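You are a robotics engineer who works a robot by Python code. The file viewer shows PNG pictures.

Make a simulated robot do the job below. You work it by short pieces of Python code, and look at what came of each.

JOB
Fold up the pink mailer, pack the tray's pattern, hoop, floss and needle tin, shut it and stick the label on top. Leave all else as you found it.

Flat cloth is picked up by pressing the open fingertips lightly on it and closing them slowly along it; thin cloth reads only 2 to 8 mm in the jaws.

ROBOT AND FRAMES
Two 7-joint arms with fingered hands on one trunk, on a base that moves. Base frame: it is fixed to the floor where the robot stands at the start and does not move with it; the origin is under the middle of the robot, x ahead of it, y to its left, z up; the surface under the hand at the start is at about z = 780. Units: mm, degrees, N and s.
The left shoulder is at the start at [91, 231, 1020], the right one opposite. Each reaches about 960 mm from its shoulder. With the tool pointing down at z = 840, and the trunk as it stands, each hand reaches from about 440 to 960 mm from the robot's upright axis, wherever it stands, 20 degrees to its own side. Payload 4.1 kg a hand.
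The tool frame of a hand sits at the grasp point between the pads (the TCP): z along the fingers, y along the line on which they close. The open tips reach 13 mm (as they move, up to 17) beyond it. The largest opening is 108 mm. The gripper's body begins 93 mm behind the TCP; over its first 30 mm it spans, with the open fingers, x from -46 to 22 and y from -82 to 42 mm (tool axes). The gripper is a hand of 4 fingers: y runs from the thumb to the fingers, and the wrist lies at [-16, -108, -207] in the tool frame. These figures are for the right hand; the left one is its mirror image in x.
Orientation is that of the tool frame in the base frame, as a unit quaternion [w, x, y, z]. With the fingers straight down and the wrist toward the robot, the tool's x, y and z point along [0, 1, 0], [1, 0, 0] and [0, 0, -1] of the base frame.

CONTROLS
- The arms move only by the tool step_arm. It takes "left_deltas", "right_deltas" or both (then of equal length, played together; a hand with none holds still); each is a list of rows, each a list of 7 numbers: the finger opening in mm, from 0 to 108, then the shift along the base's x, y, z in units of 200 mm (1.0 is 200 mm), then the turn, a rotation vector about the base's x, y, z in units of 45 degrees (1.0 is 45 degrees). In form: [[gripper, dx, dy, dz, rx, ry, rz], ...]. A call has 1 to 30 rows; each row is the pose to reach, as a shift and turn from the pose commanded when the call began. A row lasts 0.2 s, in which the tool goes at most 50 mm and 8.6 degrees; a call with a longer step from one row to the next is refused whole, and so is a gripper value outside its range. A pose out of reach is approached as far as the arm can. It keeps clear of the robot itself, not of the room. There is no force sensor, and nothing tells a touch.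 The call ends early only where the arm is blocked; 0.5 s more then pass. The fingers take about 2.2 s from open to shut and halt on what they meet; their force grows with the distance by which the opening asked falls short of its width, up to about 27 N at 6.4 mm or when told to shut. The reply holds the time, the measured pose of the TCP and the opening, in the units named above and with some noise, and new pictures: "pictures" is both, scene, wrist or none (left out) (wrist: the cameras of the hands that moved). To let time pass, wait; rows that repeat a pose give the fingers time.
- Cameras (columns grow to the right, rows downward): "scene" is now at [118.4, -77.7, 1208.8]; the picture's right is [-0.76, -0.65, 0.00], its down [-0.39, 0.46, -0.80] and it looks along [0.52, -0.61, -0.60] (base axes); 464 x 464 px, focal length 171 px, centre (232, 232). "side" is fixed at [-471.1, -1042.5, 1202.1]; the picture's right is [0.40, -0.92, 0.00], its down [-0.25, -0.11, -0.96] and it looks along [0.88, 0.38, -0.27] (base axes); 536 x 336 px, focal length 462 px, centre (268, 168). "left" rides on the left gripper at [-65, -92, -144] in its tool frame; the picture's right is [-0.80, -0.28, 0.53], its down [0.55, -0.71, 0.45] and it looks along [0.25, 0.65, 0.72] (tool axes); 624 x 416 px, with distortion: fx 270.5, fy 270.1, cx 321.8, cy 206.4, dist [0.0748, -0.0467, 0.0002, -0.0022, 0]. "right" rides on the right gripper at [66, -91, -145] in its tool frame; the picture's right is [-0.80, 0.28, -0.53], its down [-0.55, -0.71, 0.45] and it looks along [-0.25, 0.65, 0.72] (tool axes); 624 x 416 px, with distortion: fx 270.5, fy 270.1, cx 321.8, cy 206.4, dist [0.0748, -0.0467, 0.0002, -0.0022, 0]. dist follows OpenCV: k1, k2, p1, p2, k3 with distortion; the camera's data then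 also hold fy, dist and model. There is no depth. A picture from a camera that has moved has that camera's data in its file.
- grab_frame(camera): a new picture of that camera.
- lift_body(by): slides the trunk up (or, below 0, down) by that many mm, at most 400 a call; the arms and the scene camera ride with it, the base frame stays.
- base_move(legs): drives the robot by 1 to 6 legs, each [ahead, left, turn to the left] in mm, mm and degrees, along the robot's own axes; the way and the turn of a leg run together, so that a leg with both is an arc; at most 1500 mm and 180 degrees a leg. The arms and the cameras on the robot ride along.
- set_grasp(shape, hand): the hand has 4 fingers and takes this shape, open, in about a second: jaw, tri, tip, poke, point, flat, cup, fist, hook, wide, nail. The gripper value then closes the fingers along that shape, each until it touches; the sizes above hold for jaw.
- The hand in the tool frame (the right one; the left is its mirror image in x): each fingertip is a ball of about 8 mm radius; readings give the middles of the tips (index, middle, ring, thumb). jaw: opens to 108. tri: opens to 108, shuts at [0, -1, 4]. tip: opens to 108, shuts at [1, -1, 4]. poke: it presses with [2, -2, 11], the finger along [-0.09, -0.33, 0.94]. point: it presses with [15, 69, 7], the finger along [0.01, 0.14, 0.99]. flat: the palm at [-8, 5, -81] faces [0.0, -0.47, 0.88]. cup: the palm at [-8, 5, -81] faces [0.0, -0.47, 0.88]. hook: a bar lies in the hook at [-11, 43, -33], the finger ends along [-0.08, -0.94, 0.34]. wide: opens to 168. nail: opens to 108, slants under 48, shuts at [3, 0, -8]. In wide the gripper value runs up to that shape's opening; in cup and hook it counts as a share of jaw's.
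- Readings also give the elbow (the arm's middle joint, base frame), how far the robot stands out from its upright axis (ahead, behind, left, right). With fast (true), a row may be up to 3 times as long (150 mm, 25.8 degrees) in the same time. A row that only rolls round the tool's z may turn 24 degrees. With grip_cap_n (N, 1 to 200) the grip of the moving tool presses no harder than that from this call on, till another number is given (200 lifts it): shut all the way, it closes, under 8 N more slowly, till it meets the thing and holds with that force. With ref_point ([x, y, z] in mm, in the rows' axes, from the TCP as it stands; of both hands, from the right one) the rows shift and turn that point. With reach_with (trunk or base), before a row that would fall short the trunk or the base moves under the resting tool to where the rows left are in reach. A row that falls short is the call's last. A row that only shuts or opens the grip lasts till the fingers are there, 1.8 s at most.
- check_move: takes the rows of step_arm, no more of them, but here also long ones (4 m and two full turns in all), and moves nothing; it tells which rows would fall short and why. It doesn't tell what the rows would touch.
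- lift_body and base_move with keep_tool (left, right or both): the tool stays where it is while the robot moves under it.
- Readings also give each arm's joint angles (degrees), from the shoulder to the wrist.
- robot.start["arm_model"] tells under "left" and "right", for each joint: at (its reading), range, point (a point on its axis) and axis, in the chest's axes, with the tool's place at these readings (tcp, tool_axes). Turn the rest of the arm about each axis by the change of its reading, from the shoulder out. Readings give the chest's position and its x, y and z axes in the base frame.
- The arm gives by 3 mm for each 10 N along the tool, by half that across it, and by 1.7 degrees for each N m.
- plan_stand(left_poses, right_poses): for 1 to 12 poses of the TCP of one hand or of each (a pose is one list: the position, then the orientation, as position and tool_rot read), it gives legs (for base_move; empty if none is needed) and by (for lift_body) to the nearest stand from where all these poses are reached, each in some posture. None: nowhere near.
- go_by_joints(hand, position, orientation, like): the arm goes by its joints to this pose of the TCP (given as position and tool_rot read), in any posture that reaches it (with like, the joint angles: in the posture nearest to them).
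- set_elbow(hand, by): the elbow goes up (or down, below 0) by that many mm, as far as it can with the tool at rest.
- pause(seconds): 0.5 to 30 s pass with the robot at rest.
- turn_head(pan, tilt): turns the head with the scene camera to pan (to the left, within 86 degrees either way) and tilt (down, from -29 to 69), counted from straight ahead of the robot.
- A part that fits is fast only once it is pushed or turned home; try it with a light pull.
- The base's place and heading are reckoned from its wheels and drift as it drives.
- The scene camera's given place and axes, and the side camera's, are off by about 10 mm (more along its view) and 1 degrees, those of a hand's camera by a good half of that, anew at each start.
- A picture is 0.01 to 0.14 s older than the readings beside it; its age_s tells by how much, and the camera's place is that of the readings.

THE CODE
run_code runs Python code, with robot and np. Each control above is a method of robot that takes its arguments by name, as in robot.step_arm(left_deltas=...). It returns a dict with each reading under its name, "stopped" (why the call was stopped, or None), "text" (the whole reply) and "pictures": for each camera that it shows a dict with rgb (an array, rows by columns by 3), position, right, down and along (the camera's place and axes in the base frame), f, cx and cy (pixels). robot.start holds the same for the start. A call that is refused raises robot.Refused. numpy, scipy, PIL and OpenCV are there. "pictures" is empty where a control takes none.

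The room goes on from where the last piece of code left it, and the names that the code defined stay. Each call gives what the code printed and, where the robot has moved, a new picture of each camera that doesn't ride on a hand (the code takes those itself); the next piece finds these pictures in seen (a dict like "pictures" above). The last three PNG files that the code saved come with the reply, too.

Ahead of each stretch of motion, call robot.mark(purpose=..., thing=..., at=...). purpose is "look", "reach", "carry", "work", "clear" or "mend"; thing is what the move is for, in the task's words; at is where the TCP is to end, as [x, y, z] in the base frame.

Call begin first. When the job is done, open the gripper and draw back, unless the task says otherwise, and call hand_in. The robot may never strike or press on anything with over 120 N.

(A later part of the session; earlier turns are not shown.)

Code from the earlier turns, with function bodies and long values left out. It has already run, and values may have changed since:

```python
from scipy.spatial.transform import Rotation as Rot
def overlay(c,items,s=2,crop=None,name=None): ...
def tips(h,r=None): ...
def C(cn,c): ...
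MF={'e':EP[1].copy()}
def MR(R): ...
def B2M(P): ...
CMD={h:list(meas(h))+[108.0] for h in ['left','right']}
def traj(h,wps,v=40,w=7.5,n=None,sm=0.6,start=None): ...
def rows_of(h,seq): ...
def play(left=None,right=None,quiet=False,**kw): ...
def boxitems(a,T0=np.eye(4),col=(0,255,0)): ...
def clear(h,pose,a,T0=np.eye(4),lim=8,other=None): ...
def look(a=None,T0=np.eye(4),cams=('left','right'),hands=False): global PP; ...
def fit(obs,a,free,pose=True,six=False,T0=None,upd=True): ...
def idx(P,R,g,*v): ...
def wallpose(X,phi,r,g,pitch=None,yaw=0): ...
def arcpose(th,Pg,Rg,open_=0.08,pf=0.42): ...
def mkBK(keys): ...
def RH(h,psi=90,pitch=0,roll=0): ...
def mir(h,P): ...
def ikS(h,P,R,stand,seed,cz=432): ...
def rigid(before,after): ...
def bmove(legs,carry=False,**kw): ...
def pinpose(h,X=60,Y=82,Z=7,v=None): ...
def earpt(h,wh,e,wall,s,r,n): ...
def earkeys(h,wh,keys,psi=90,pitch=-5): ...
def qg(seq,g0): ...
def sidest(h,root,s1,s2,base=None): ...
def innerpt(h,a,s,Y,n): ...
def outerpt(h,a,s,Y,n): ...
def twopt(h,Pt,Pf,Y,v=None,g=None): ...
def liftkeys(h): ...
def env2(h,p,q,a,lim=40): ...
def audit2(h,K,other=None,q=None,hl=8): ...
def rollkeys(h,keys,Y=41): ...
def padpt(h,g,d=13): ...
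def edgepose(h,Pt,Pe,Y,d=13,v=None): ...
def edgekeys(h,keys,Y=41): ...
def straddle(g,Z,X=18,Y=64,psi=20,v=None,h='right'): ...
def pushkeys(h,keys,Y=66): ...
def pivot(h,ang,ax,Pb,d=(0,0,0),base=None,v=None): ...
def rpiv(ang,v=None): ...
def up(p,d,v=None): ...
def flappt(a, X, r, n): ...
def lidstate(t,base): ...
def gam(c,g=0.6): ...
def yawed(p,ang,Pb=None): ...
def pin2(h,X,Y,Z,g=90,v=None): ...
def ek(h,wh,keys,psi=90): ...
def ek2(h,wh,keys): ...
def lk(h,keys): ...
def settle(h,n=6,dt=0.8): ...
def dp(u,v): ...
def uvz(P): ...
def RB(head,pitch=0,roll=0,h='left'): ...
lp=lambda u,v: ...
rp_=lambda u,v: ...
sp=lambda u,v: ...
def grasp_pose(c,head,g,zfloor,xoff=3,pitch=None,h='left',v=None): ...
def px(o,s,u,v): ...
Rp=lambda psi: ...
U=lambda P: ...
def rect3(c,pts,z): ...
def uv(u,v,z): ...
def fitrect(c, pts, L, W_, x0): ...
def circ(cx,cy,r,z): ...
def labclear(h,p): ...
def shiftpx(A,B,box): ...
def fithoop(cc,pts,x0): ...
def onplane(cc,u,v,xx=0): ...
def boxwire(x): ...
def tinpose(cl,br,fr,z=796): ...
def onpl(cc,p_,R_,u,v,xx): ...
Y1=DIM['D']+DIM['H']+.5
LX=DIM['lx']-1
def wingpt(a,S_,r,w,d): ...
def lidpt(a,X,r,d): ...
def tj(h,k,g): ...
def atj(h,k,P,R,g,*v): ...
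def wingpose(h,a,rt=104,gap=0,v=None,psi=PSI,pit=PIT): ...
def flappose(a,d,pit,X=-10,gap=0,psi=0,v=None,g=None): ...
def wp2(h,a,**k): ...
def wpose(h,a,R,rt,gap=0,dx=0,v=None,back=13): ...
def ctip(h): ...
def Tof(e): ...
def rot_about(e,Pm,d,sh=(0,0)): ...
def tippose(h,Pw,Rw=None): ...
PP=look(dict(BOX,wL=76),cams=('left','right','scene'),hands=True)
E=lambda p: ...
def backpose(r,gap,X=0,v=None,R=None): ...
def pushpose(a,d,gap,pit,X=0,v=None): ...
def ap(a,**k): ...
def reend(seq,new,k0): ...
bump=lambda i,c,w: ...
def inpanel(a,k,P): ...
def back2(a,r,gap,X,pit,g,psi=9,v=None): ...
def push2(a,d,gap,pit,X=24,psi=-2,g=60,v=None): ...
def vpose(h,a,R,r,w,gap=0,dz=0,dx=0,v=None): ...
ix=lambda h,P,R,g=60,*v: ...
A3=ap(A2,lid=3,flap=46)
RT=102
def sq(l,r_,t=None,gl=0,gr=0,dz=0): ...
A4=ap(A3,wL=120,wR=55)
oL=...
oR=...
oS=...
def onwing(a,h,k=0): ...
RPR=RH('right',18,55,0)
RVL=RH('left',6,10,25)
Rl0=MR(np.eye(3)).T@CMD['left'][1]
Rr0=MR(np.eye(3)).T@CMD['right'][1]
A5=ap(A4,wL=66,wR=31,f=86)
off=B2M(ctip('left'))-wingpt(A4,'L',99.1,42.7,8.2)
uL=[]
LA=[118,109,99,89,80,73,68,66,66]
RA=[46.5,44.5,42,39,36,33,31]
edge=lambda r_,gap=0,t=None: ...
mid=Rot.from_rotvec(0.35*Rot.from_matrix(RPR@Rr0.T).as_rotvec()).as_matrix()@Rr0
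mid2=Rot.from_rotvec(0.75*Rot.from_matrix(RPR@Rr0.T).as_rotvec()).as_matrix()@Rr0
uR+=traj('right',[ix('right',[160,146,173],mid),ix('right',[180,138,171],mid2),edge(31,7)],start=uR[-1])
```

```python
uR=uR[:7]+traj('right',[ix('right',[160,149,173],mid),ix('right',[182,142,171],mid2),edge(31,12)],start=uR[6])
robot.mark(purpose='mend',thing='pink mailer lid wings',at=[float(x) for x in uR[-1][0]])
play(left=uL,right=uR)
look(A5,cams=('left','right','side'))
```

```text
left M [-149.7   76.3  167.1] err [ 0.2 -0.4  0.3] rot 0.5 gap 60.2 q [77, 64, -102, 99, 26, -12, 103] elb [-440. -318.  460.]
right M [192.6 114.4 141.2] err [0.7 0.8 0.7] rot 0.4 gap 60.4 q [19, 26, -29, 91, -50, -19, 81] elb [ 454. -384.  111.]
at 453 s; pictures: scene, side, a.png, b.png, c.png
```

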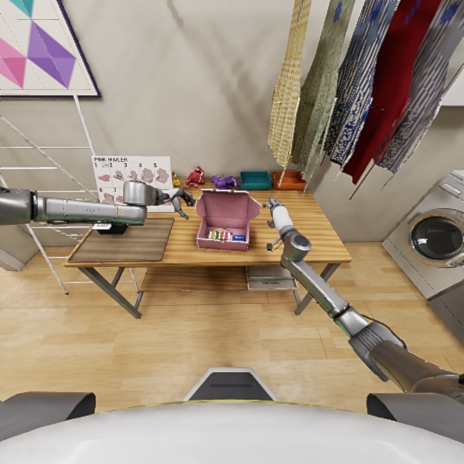

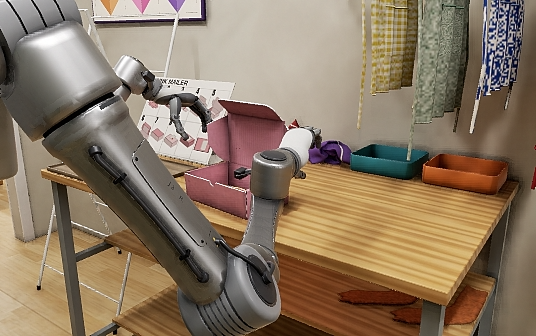

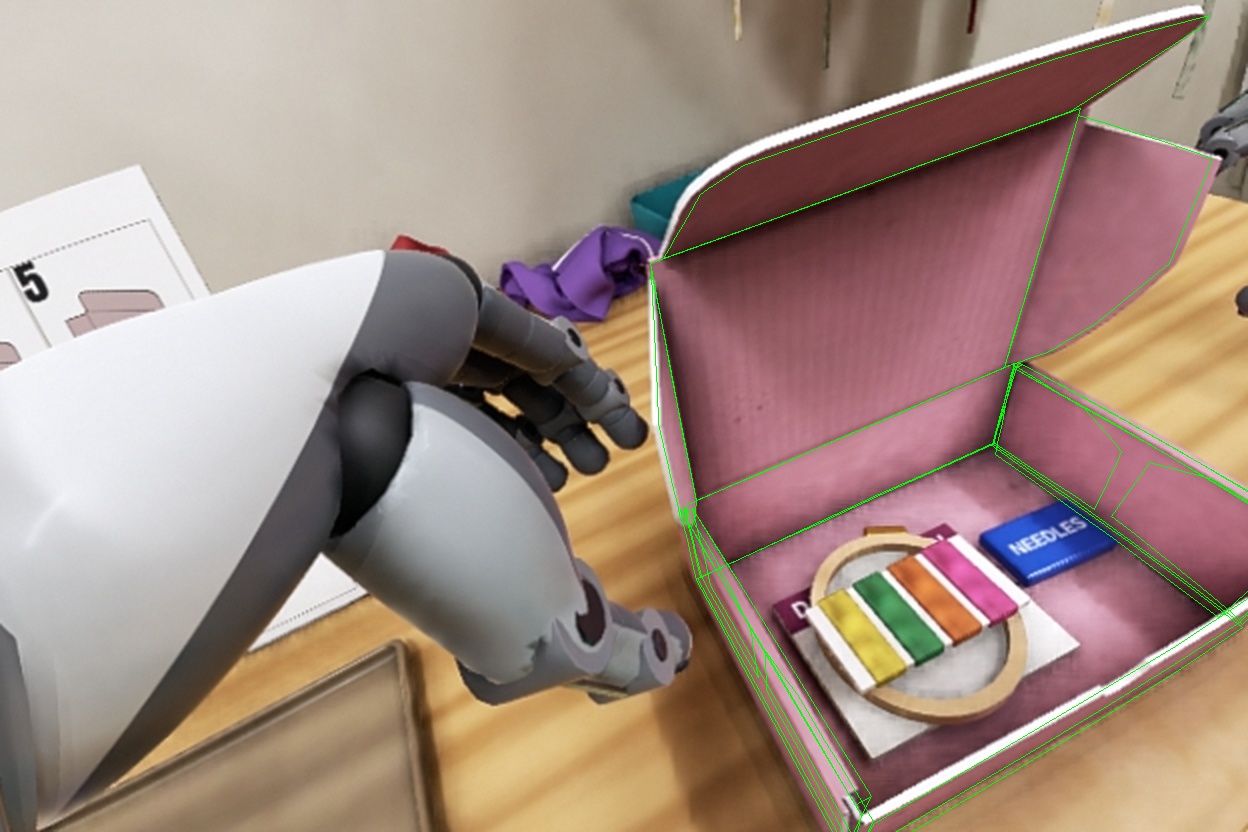

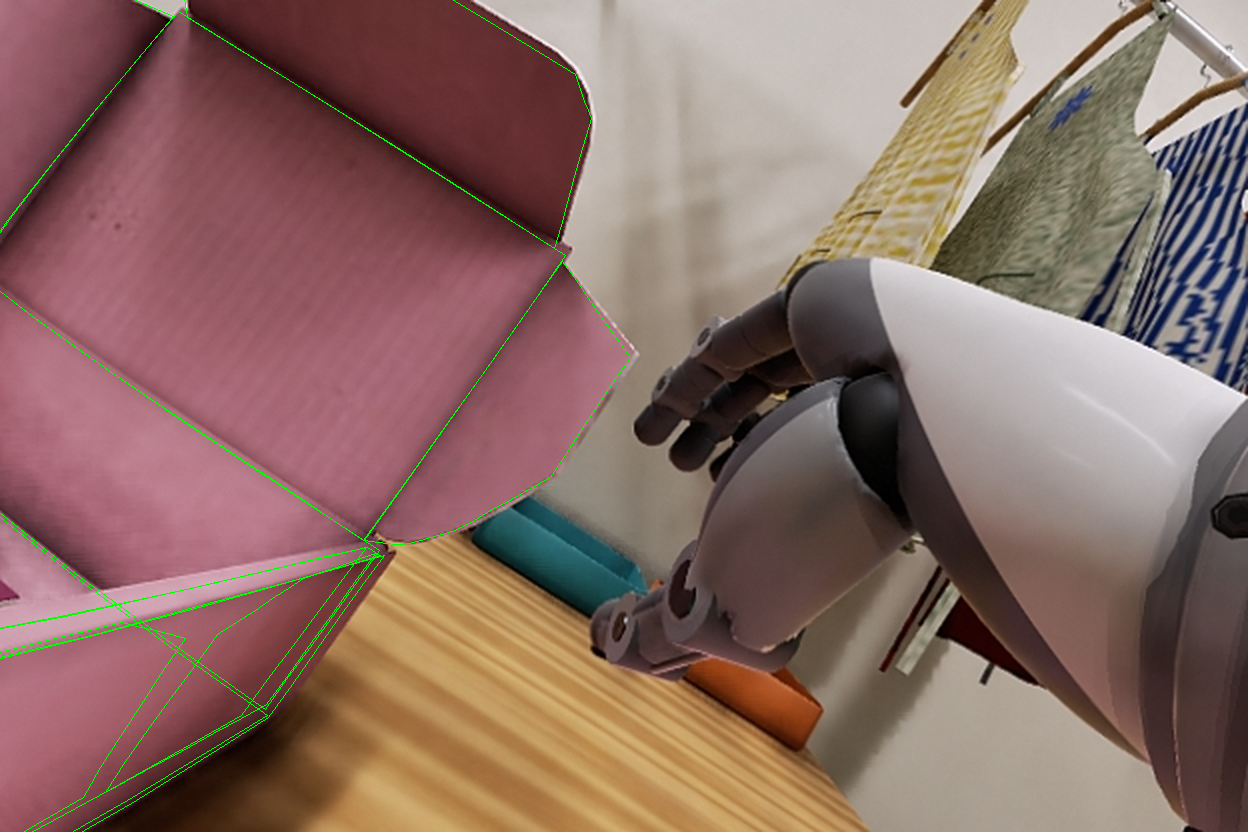

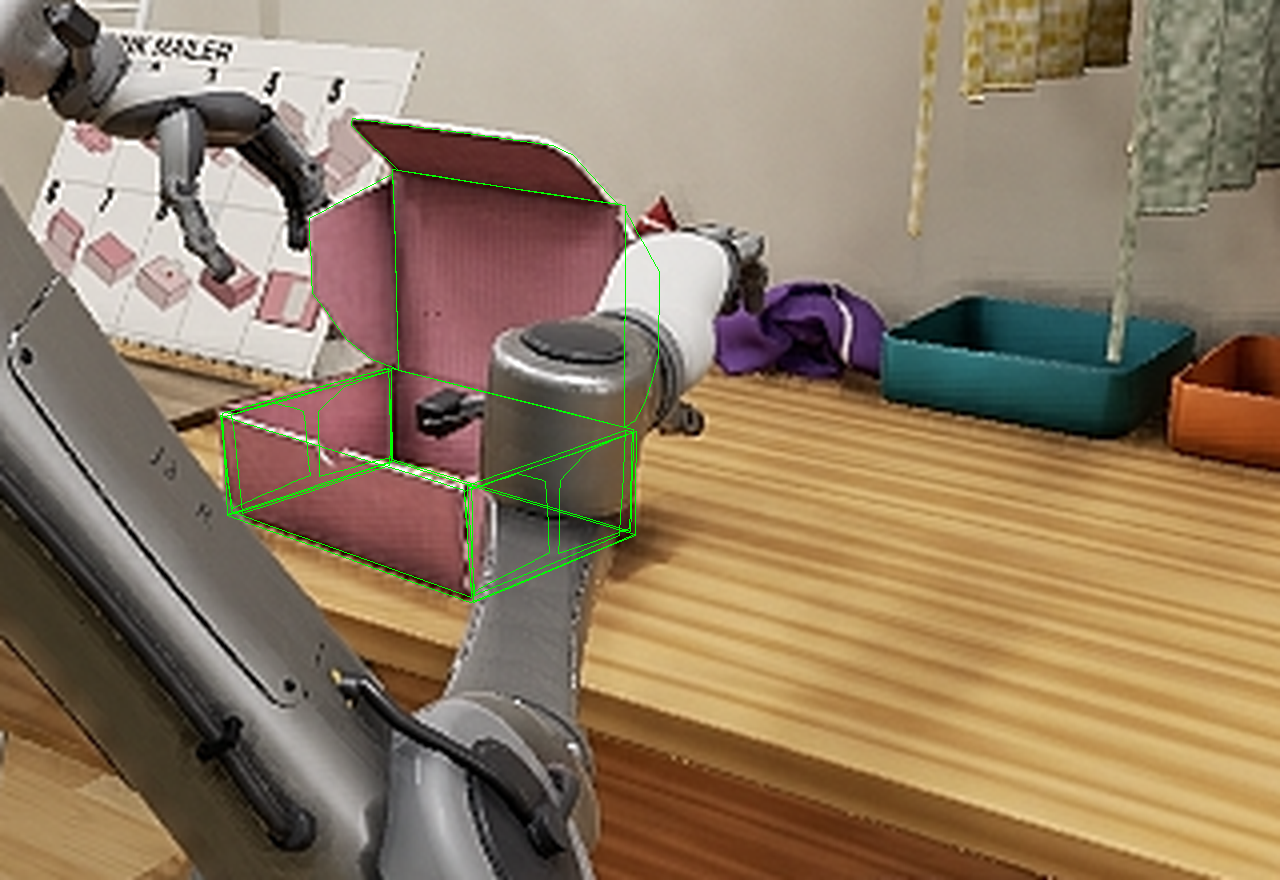

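```python
def sq2(l,r_,t=None,ex=0):
    a=ap(A5,wL=l,wR=r_,lid=A5['lid'] if t is None else t)
    return vpose('left',a,RVL,RT,46.5-8*np.radians(l-66),0,0,-1.5),wpose('right',a,RPR,100,0,2.0-ex,None,15),a
SQ=[sq2(l,r_,None,ex) for l,r_,ex in [(70,34,0.5),(75,39,1),(80,46,1),(85,54,1),(88,62,1.5),(91,70,1.5),(94,78,2),(97,85,2),(100,91,2),(102,96,2),(103,98,2)]]
s1=[CMD['left'],vpose('left',A5,RVL,RT,46.5,1.5,0,-1.5),vpose('left',A5,RVL,RT,46.5,0,0,-1.5)]; s1[0]=tuple(s1[0])
s2=[edge(31,8),edge(31,3),edge(31,-0.5)]
robot.mark(purpose='work',thing='pink mailer lid wings',at=[float(x) for x in SQ[-1][1][0]])
play(left=s1+[s[0] for s in SQ],right=s2+[s[1] for s in SQ])
look(SQ[-1][2],cams=('left','right','scene'))
```

```text
left M [-118.7   72.   167.9] err [-0.2  0.1  1.1] rot 0.6 gap 59.8 q [76, 62, -99, 101, 25, -17, 104] elb [-430. -307.  450.]
right M [122.4  81.2 143.1] err [-0.2 -0.1  0.5] rot 0.4 gap 60.4 q [19, 20, -35, 95, -52, -28, 78] elb [ 418. -384.  100.]
at 456 s; pictures: scene, side, a.png, b.png, c.png
```

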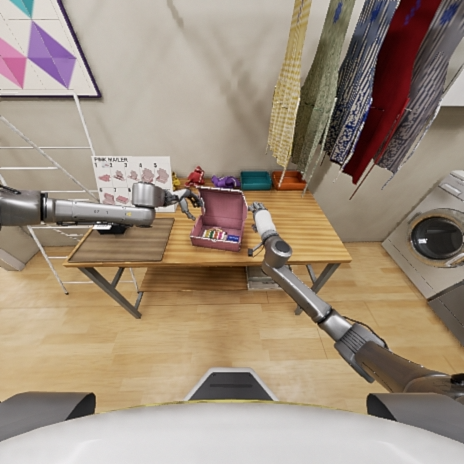

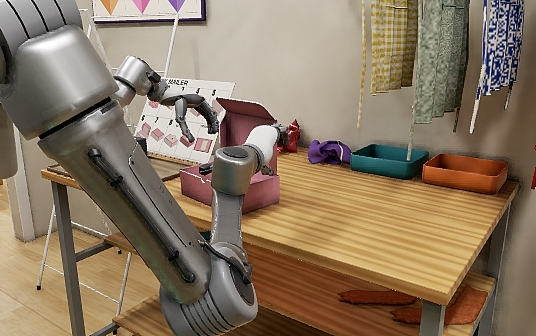

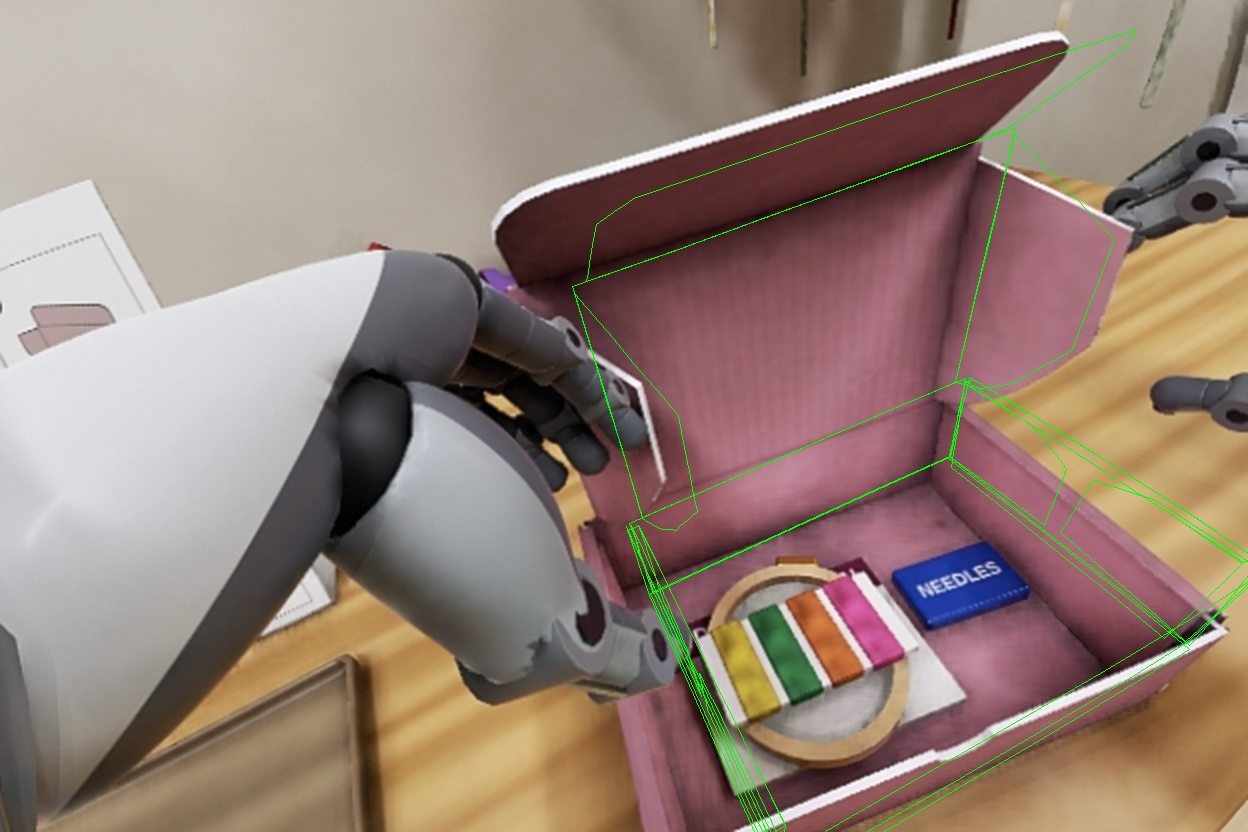

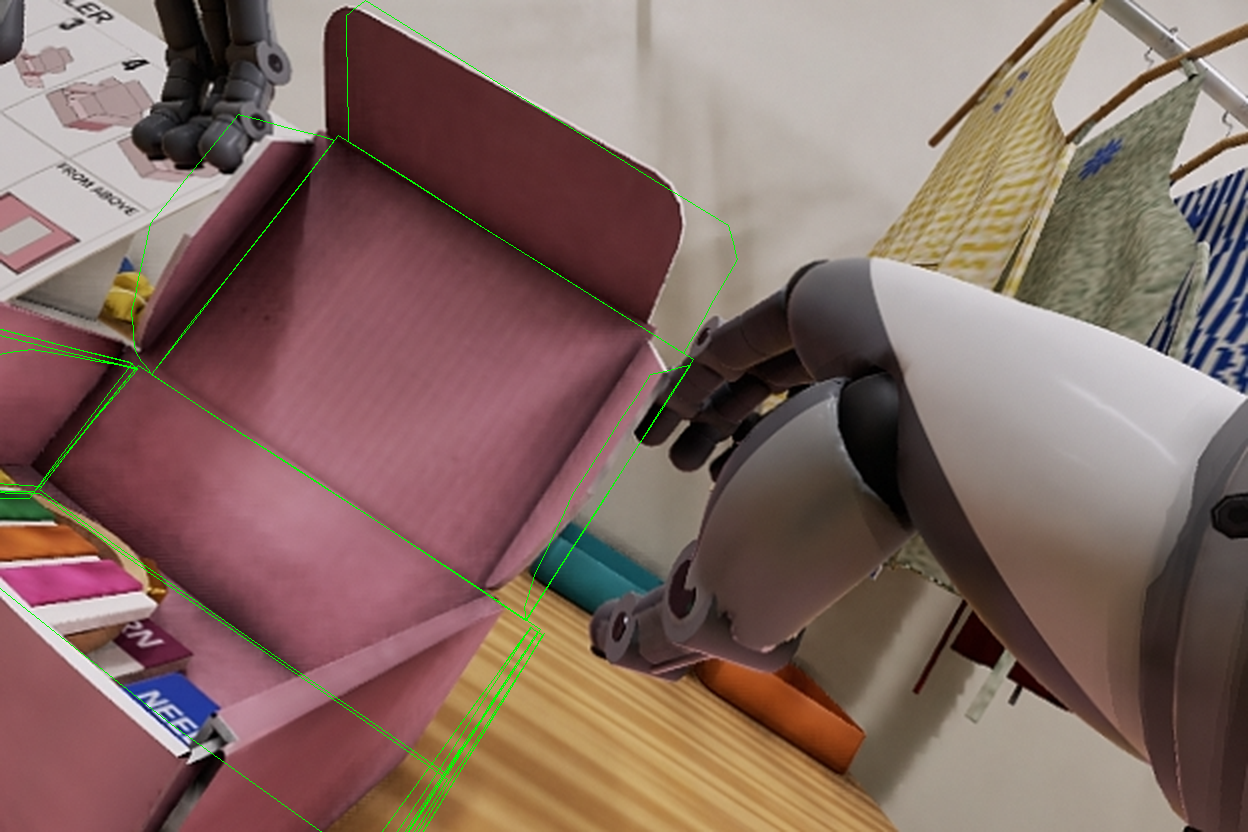

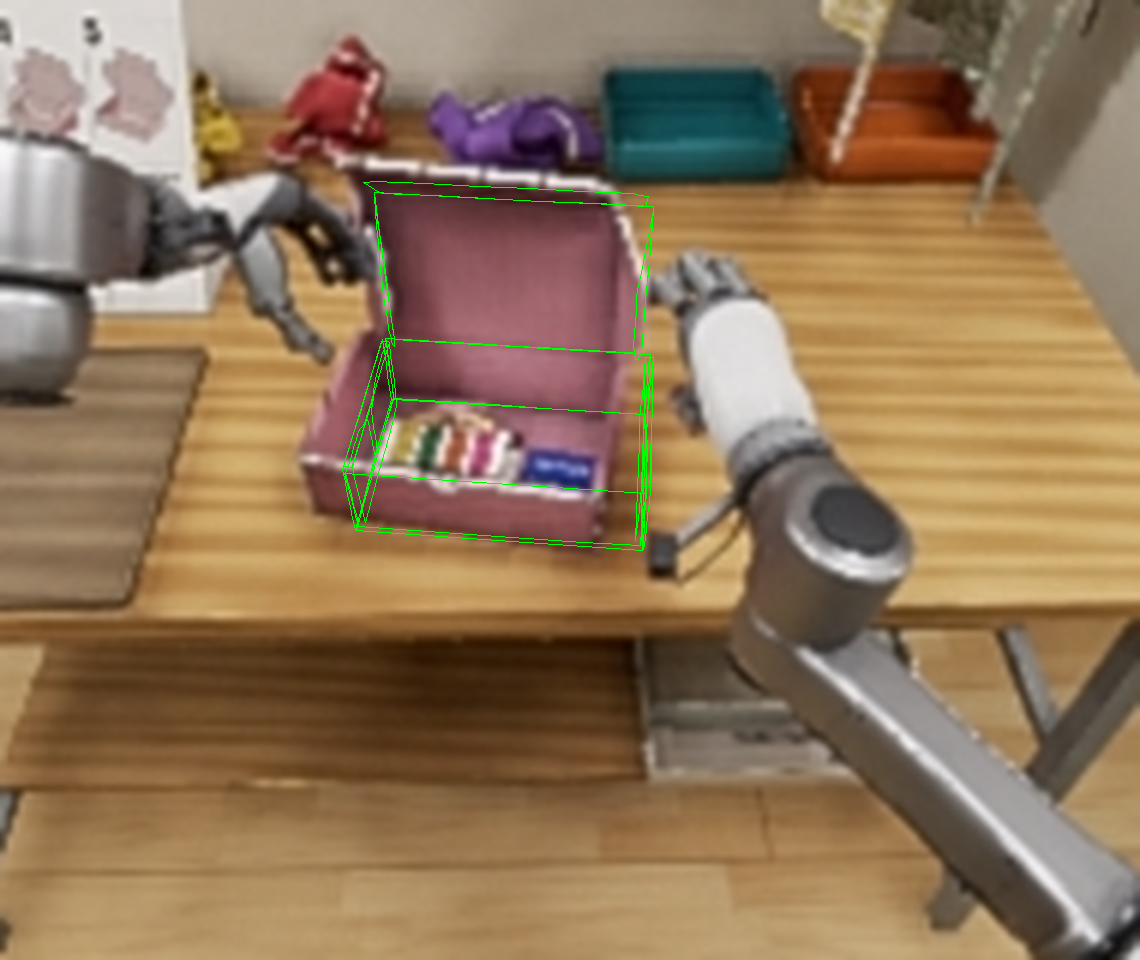

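```python
look(None,cams=('left','right','side'))
```

```text
at 456 s; pictures: a.png, b.png, c.png
```

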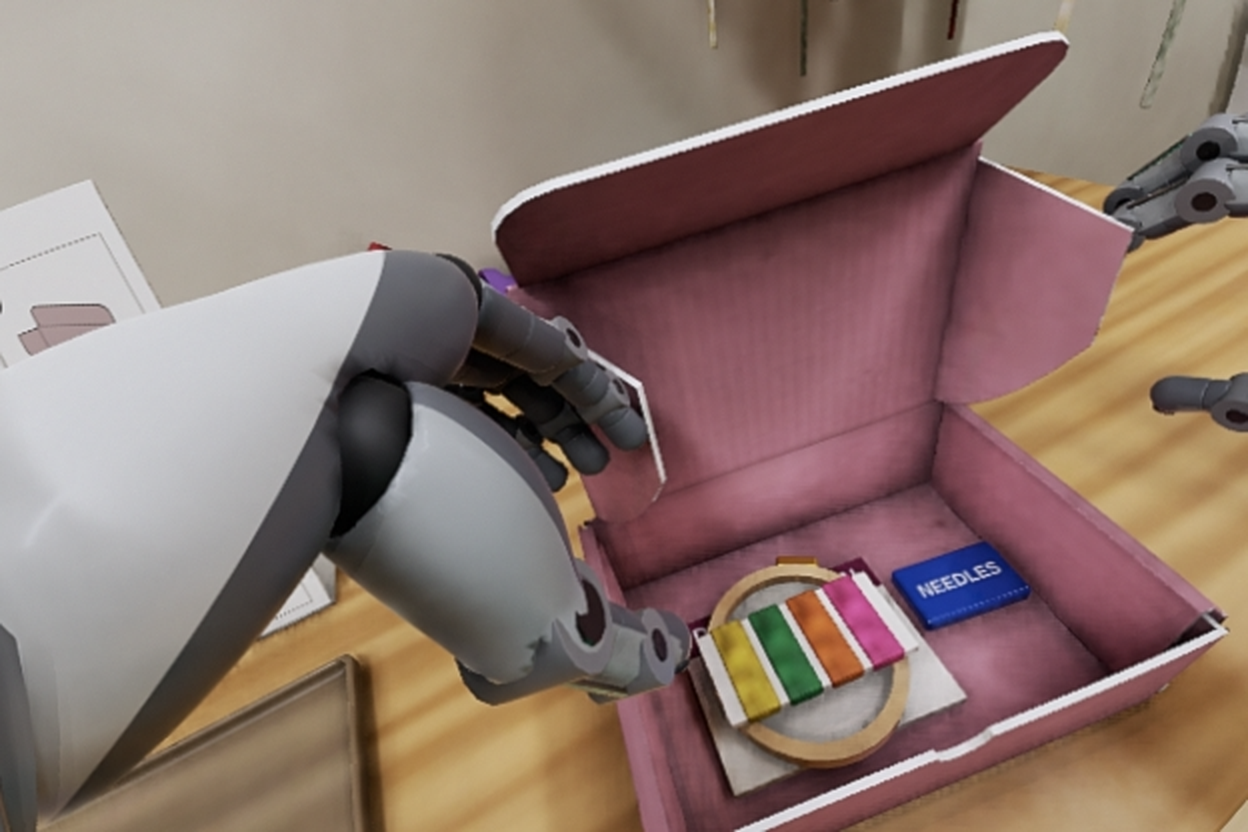

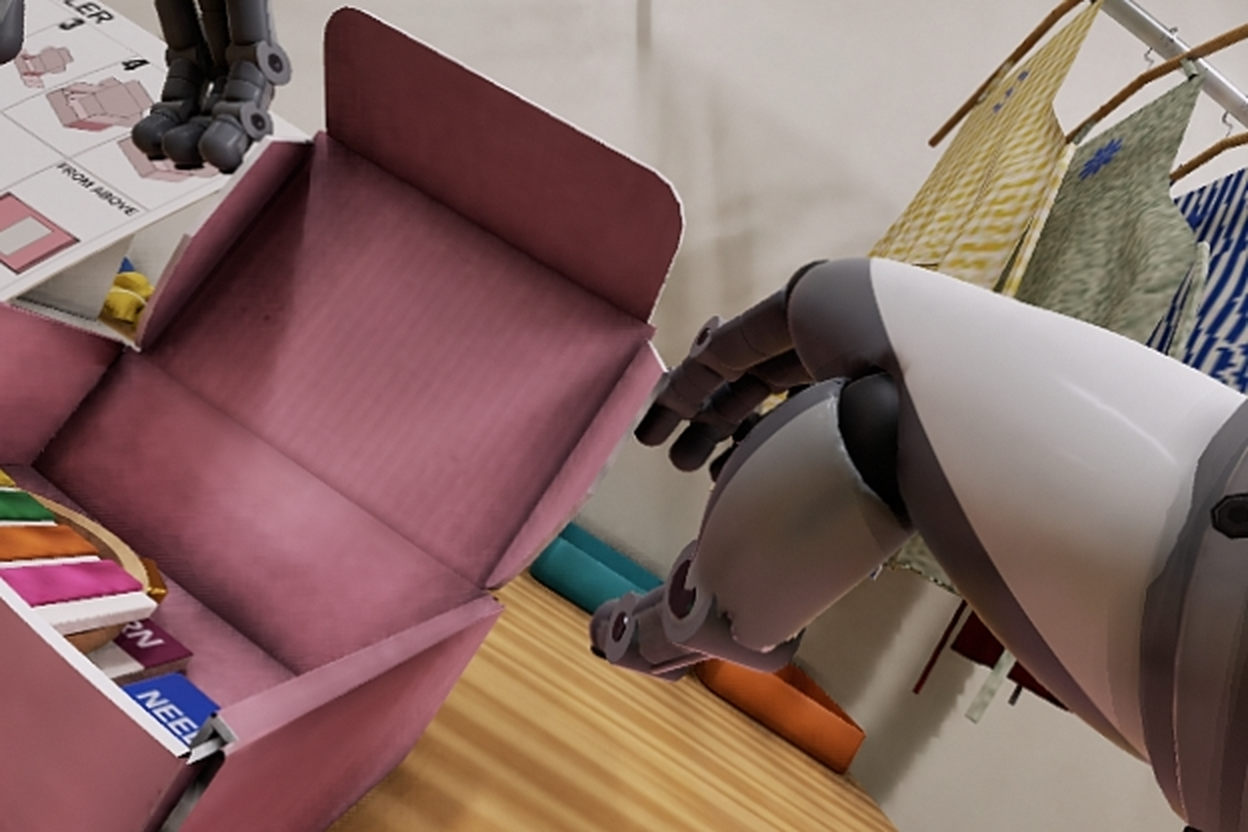

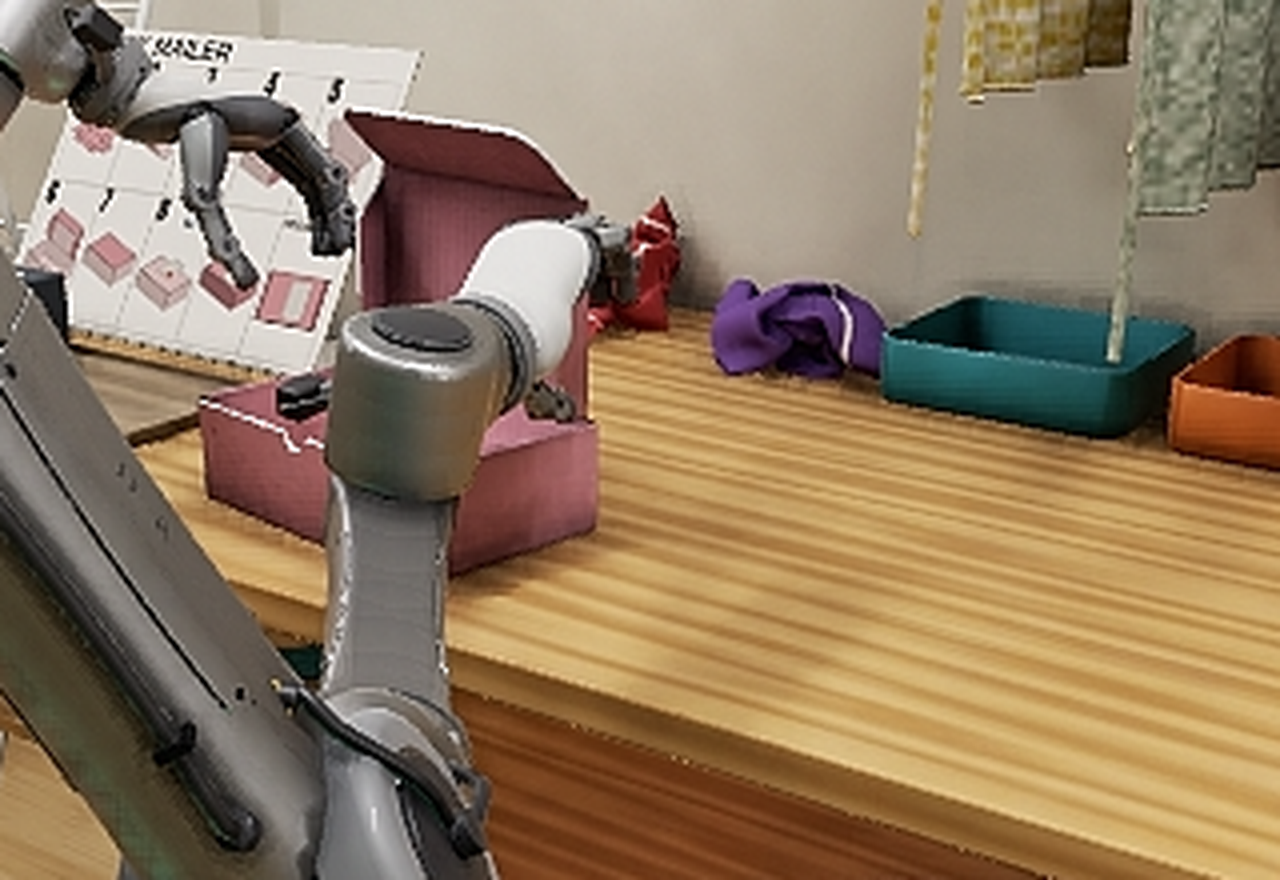

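```python
E_sq2=MF['e'].copy()
A6=ap(A5,wL=122,wR=70)
oL=('left',PP['left'],{'Lw2=':(639,384),'Lw1=':(663,480),'Rw2':(1132,231),'Rw1':(1092,345),'Rw3':(978,155),'Rw0':(935,400),'Ln=':(937,754),'Rn=':(990,731),'ReF4=':(1223,631),'RoF-':(1226,616)},(0,0),2)
oR=('right',PP['right'],{'Rw3=':(650,343),'Lw2=':(268,140),'Lw1=':(188,238),'Lw3':(311,142),'Lw0':(140,350),'Rw0':(486,588),'ReF4=':(186,756),'RoB-':(503,606),'Rf0':(648,323),'Lf0':(326,134)},(0,0),2)
oS=('side',PP['side'],{'LF-':(208,497),'RB-':(597,527),'Lf1=':(347,114),'LeF4=':(200,402)},(130,70),4)
fit([oL,oR,oS],A6,['lid','flap','wL','wR','f'])
for c,nm in zip(['left','right','side'],['a.png','b.png','c.png']):
    overlay(C(c,PP[c]),boxitems(A6),2 if c!='side' else 4,None if c!='side' else (130,70,450,290),nm)
for h in ('left','right'): print(h,onwing(A6,h),onwing(A6,h,1),B2M(tips(h)[0]).round(1),B2M(ctip(h)).round(1),clear(h,tuple(CMD[h]),A6,lim=8))
```

```text
pose [ 491.7 -453.1  -23.8] shift in M [-37.    2.6] dth -5.3 {'lid': np.float64(0.0), 'flap': np.float64(49.3), 'wL': np.float64(125.8), 'wR': np.float64(63.4), 'f': np.float64(86.2)} 
 rms 2.11 [(('left', 'RoF-'), [-3.5, -1.3]), (('right', 'Lw0'), [-3.5, 1.0]), (('right', 'Rw0'), [-3.0, 3.7]), (('right', 'ReF4='), [-8.7, 5.8]), (('right', 'Rf0'), [-2.7, 2.6])]
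left {'w': np.float64(60.2), 'r': np.float64(100.0), 'n': np.float64(9.4)} {'w': np.float64(48.2), 'r': np.float64(93.7), 'n': np.float64(22.9)} [-77.1  98.7 173.1] [-77.5  98.6 173.5] {'wL/index': 1.0}
right {'w': np.float64(50.2), 'r': np.float64(98.3), 'n': np.float64(6.5)} {'w': np.float64(51.2), 'r': np.float64(98.5), 'n': np.float64(25.6)} [133.  111.9 171. ] [133.5 112.6 171.4] {'wR/index': -2.5}
at 456 s; pictures: a.png, b.png, c.png
```

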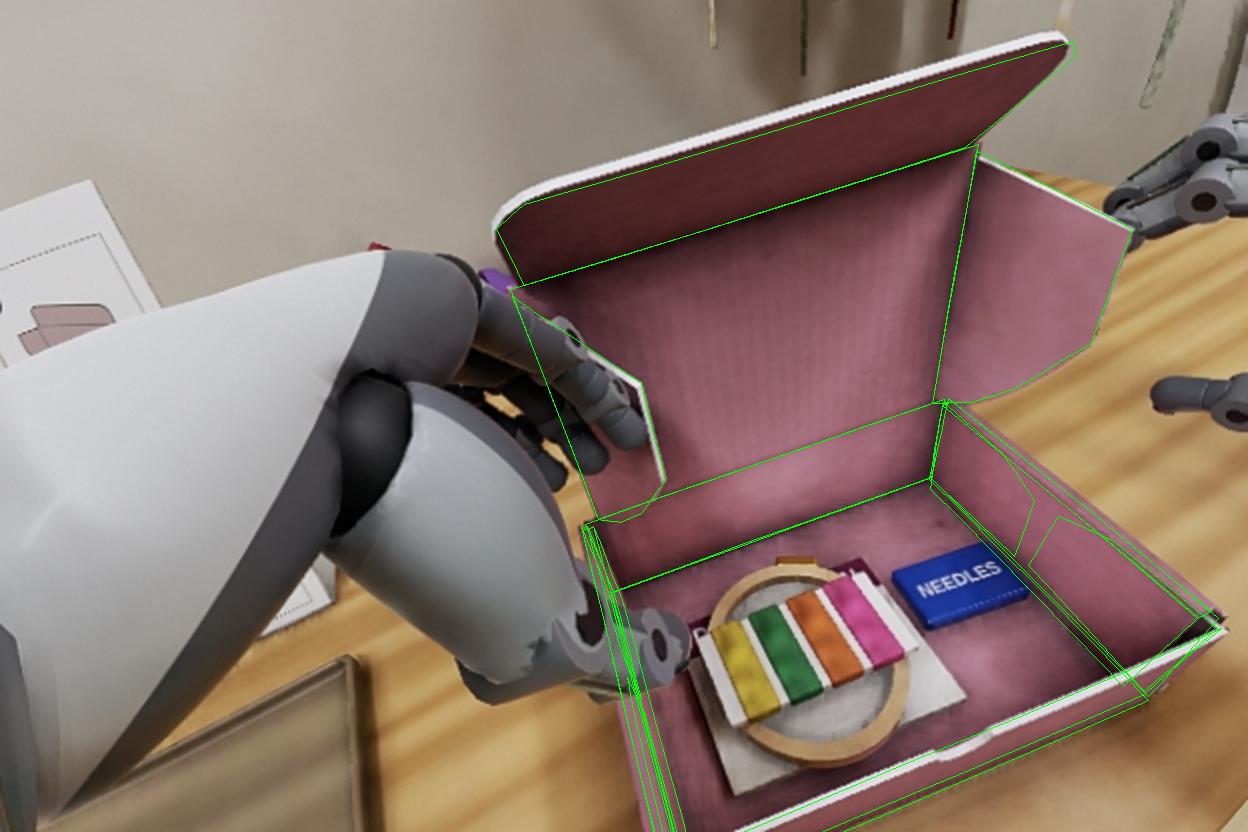

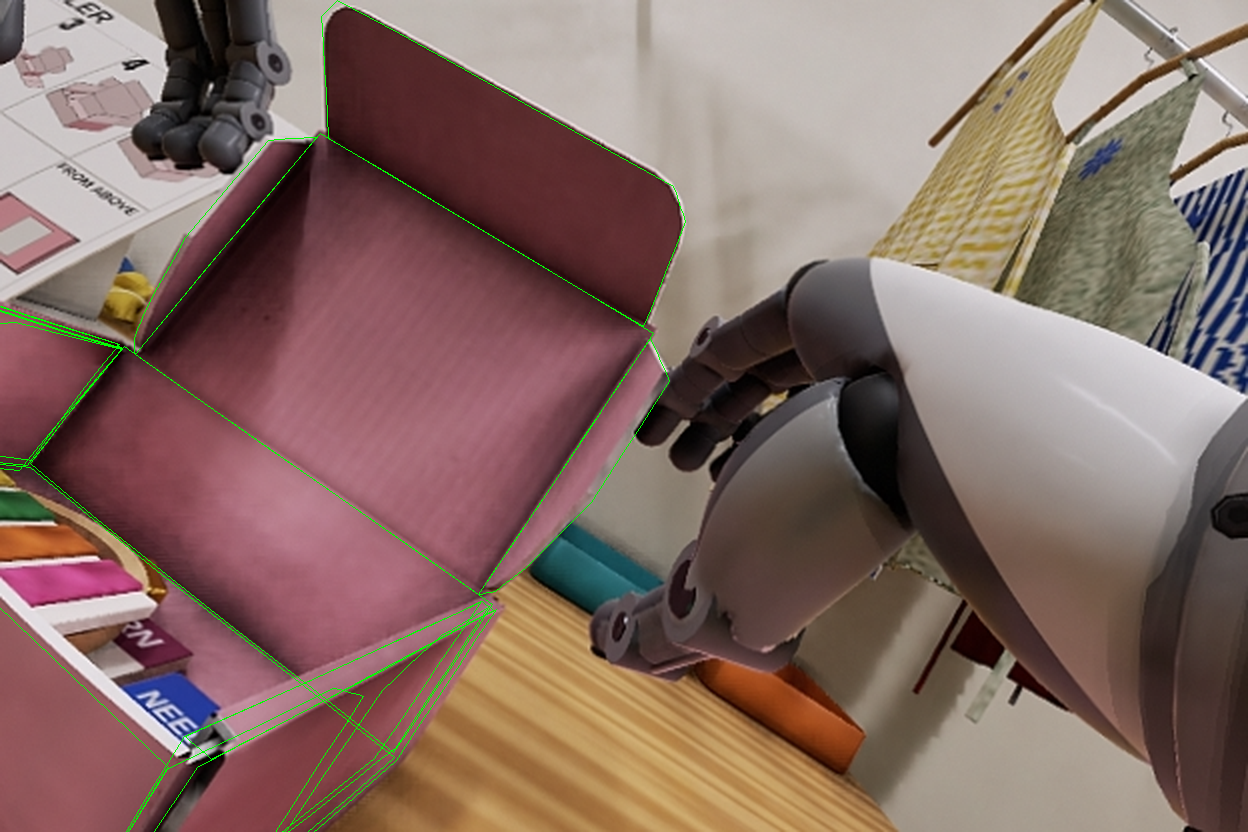

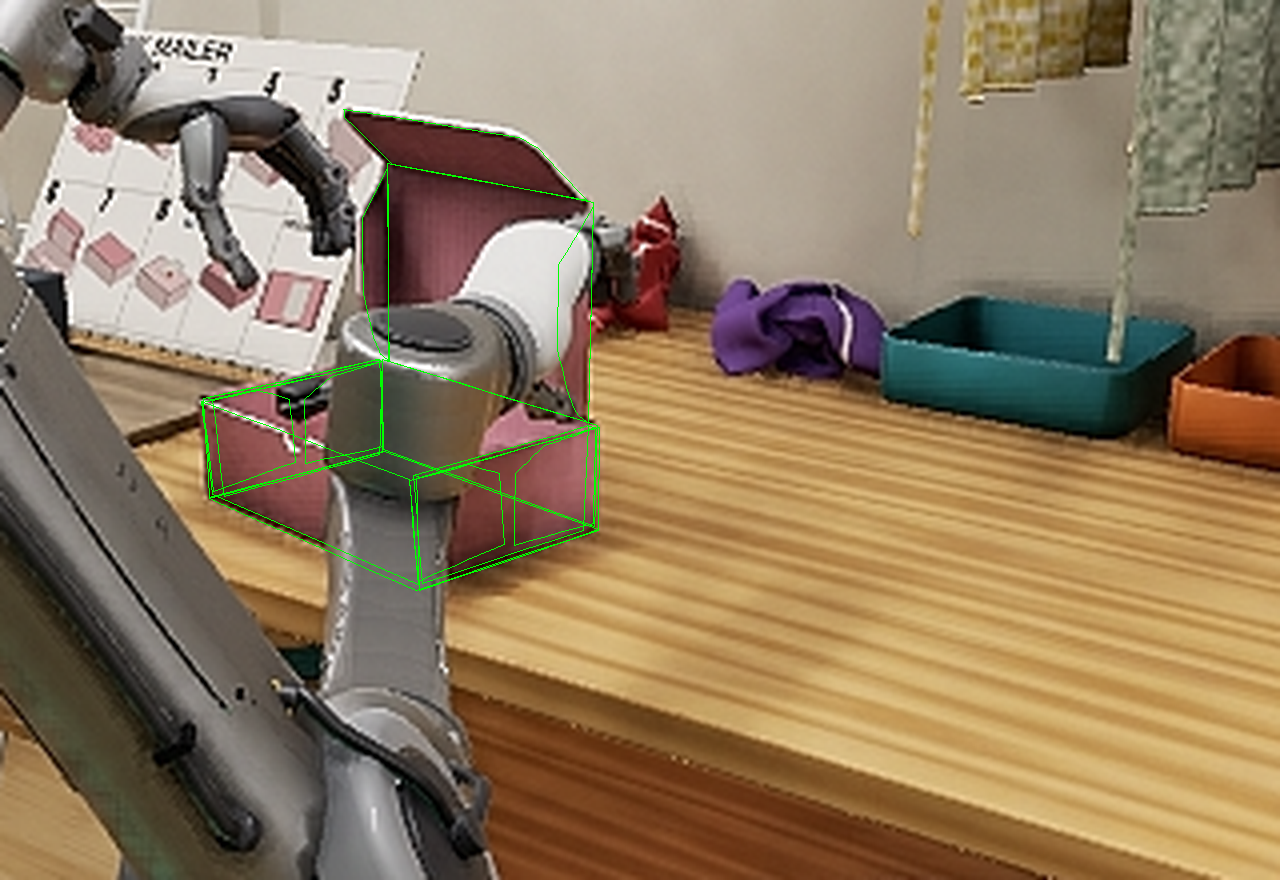

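```python
Rl0=MR(np.eye(3)).T@CMD['left'][1]; Rr0=MR(np.eye(3)).T@CMD['right'][1]
A7=ap(A6,wL=67,wR=33,f=86,lid=1)
edge=lambda r_,gap=0,dx=2.0: wpose('right',ap(A7,wR=r_),Rr0,100,gap,dx,None,15)
tipM=lambda h,p: B2M(p[0]+p[1]@tj(h,'index',p[2]))
dR0=B2M(ctip('right'))-tipM('right',edge(63.4)); dL0=B2M(ctip('left'))-wingpt(A6,'L',100,61,0); print(dR0,dL0)
LA=[120,111,101,91,81,73,67]; RA=[33+30.4*(l-67)/59 for l in LA]
uL=[ix('left',wingpt(ap(A7,wL=l),'L',100,61,0)+dL0+[-0.3*i,0.7*i,0],Rl0) for i,l in enumerate(LA)]
uR=[up(edge(r_),dR0*(1-(i+1)/7)) for i,r_ in enumerate(RA)]+[edge(33,3),edge(33,6)]
P7=tipM('left',uL[-1]); tgt=vpose('left',A7,Rl0,RT,35,5,0,-1.5)
uL+=traj('left',[ix('left',P7+[-9,4,0],Rl0,60,10),vpose('left',A7,Rl0,RT,52,8,0,-1.5)+(12,),tgt+(10,)],start=uL[-1],n=5)
for p in uL: print(tipM('left',p).round(1),{str(k):v for k,v in clear('left',p,A7,lim=6).items()})
robot.mark(purpose='mend',thing='pink mailer lid wings',at=[float(x) for x in uL[-1][0]])
play(left=uL,right=uR)
look(A7,cams=('left','right','scene'))
```

```text
[-4.9  2.6  1.4] [-8.5 -4.9  0.5]
[-82.7  93.7 172.6] {'wL/middle': 4.3, 'wL/ring': -9.0}
[-91.7  90.4 172.7] {'wL/middle': -1.1, 'wL/ring': -7.2}
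[-102.3   88.3  172.7] {'wL/middle': -4.5, 'wL/ring': 1.1}
[-113.2   88.   172.7] {'wL/index': 2.0, 'wL/middle': -3.1}
[-124.1   89.6  172.7] {'wL/index': -2.5, 'wL/middle': 4.2}
[-132.7   92.4  172.7] {'wL/index': -3.7}
[-138.9   95.3  172.7] {'wL/index': 1.2}
[-142.7   97.7  172.7] {'wL/index': 5.1}
[-144.2  104.1  173.2] {}
[-139.8  113.2  173.9] {}
[-134.9  120.9  173.9] {}
[-132.1  125.1  173.9] {'wL/index': 5.5}
left M [-143.2   87.5  167.6] err [-1.  -0.3  0.4] rot 0.6 gap 60.5 q [80, 63, -106, 92, 32, -6, 99] elb [-359. -344.  470.]
right M [187.8 113.7 141.3] err [ 2.3 -0.6  0.4] rot 0.3 gap 61.3 q [19, 24, -32, 93, -51, -23, 80] elb [ 510. -339.  103.]
at 459 s; pictures: scene, side, a.png, b.png, c.png
```

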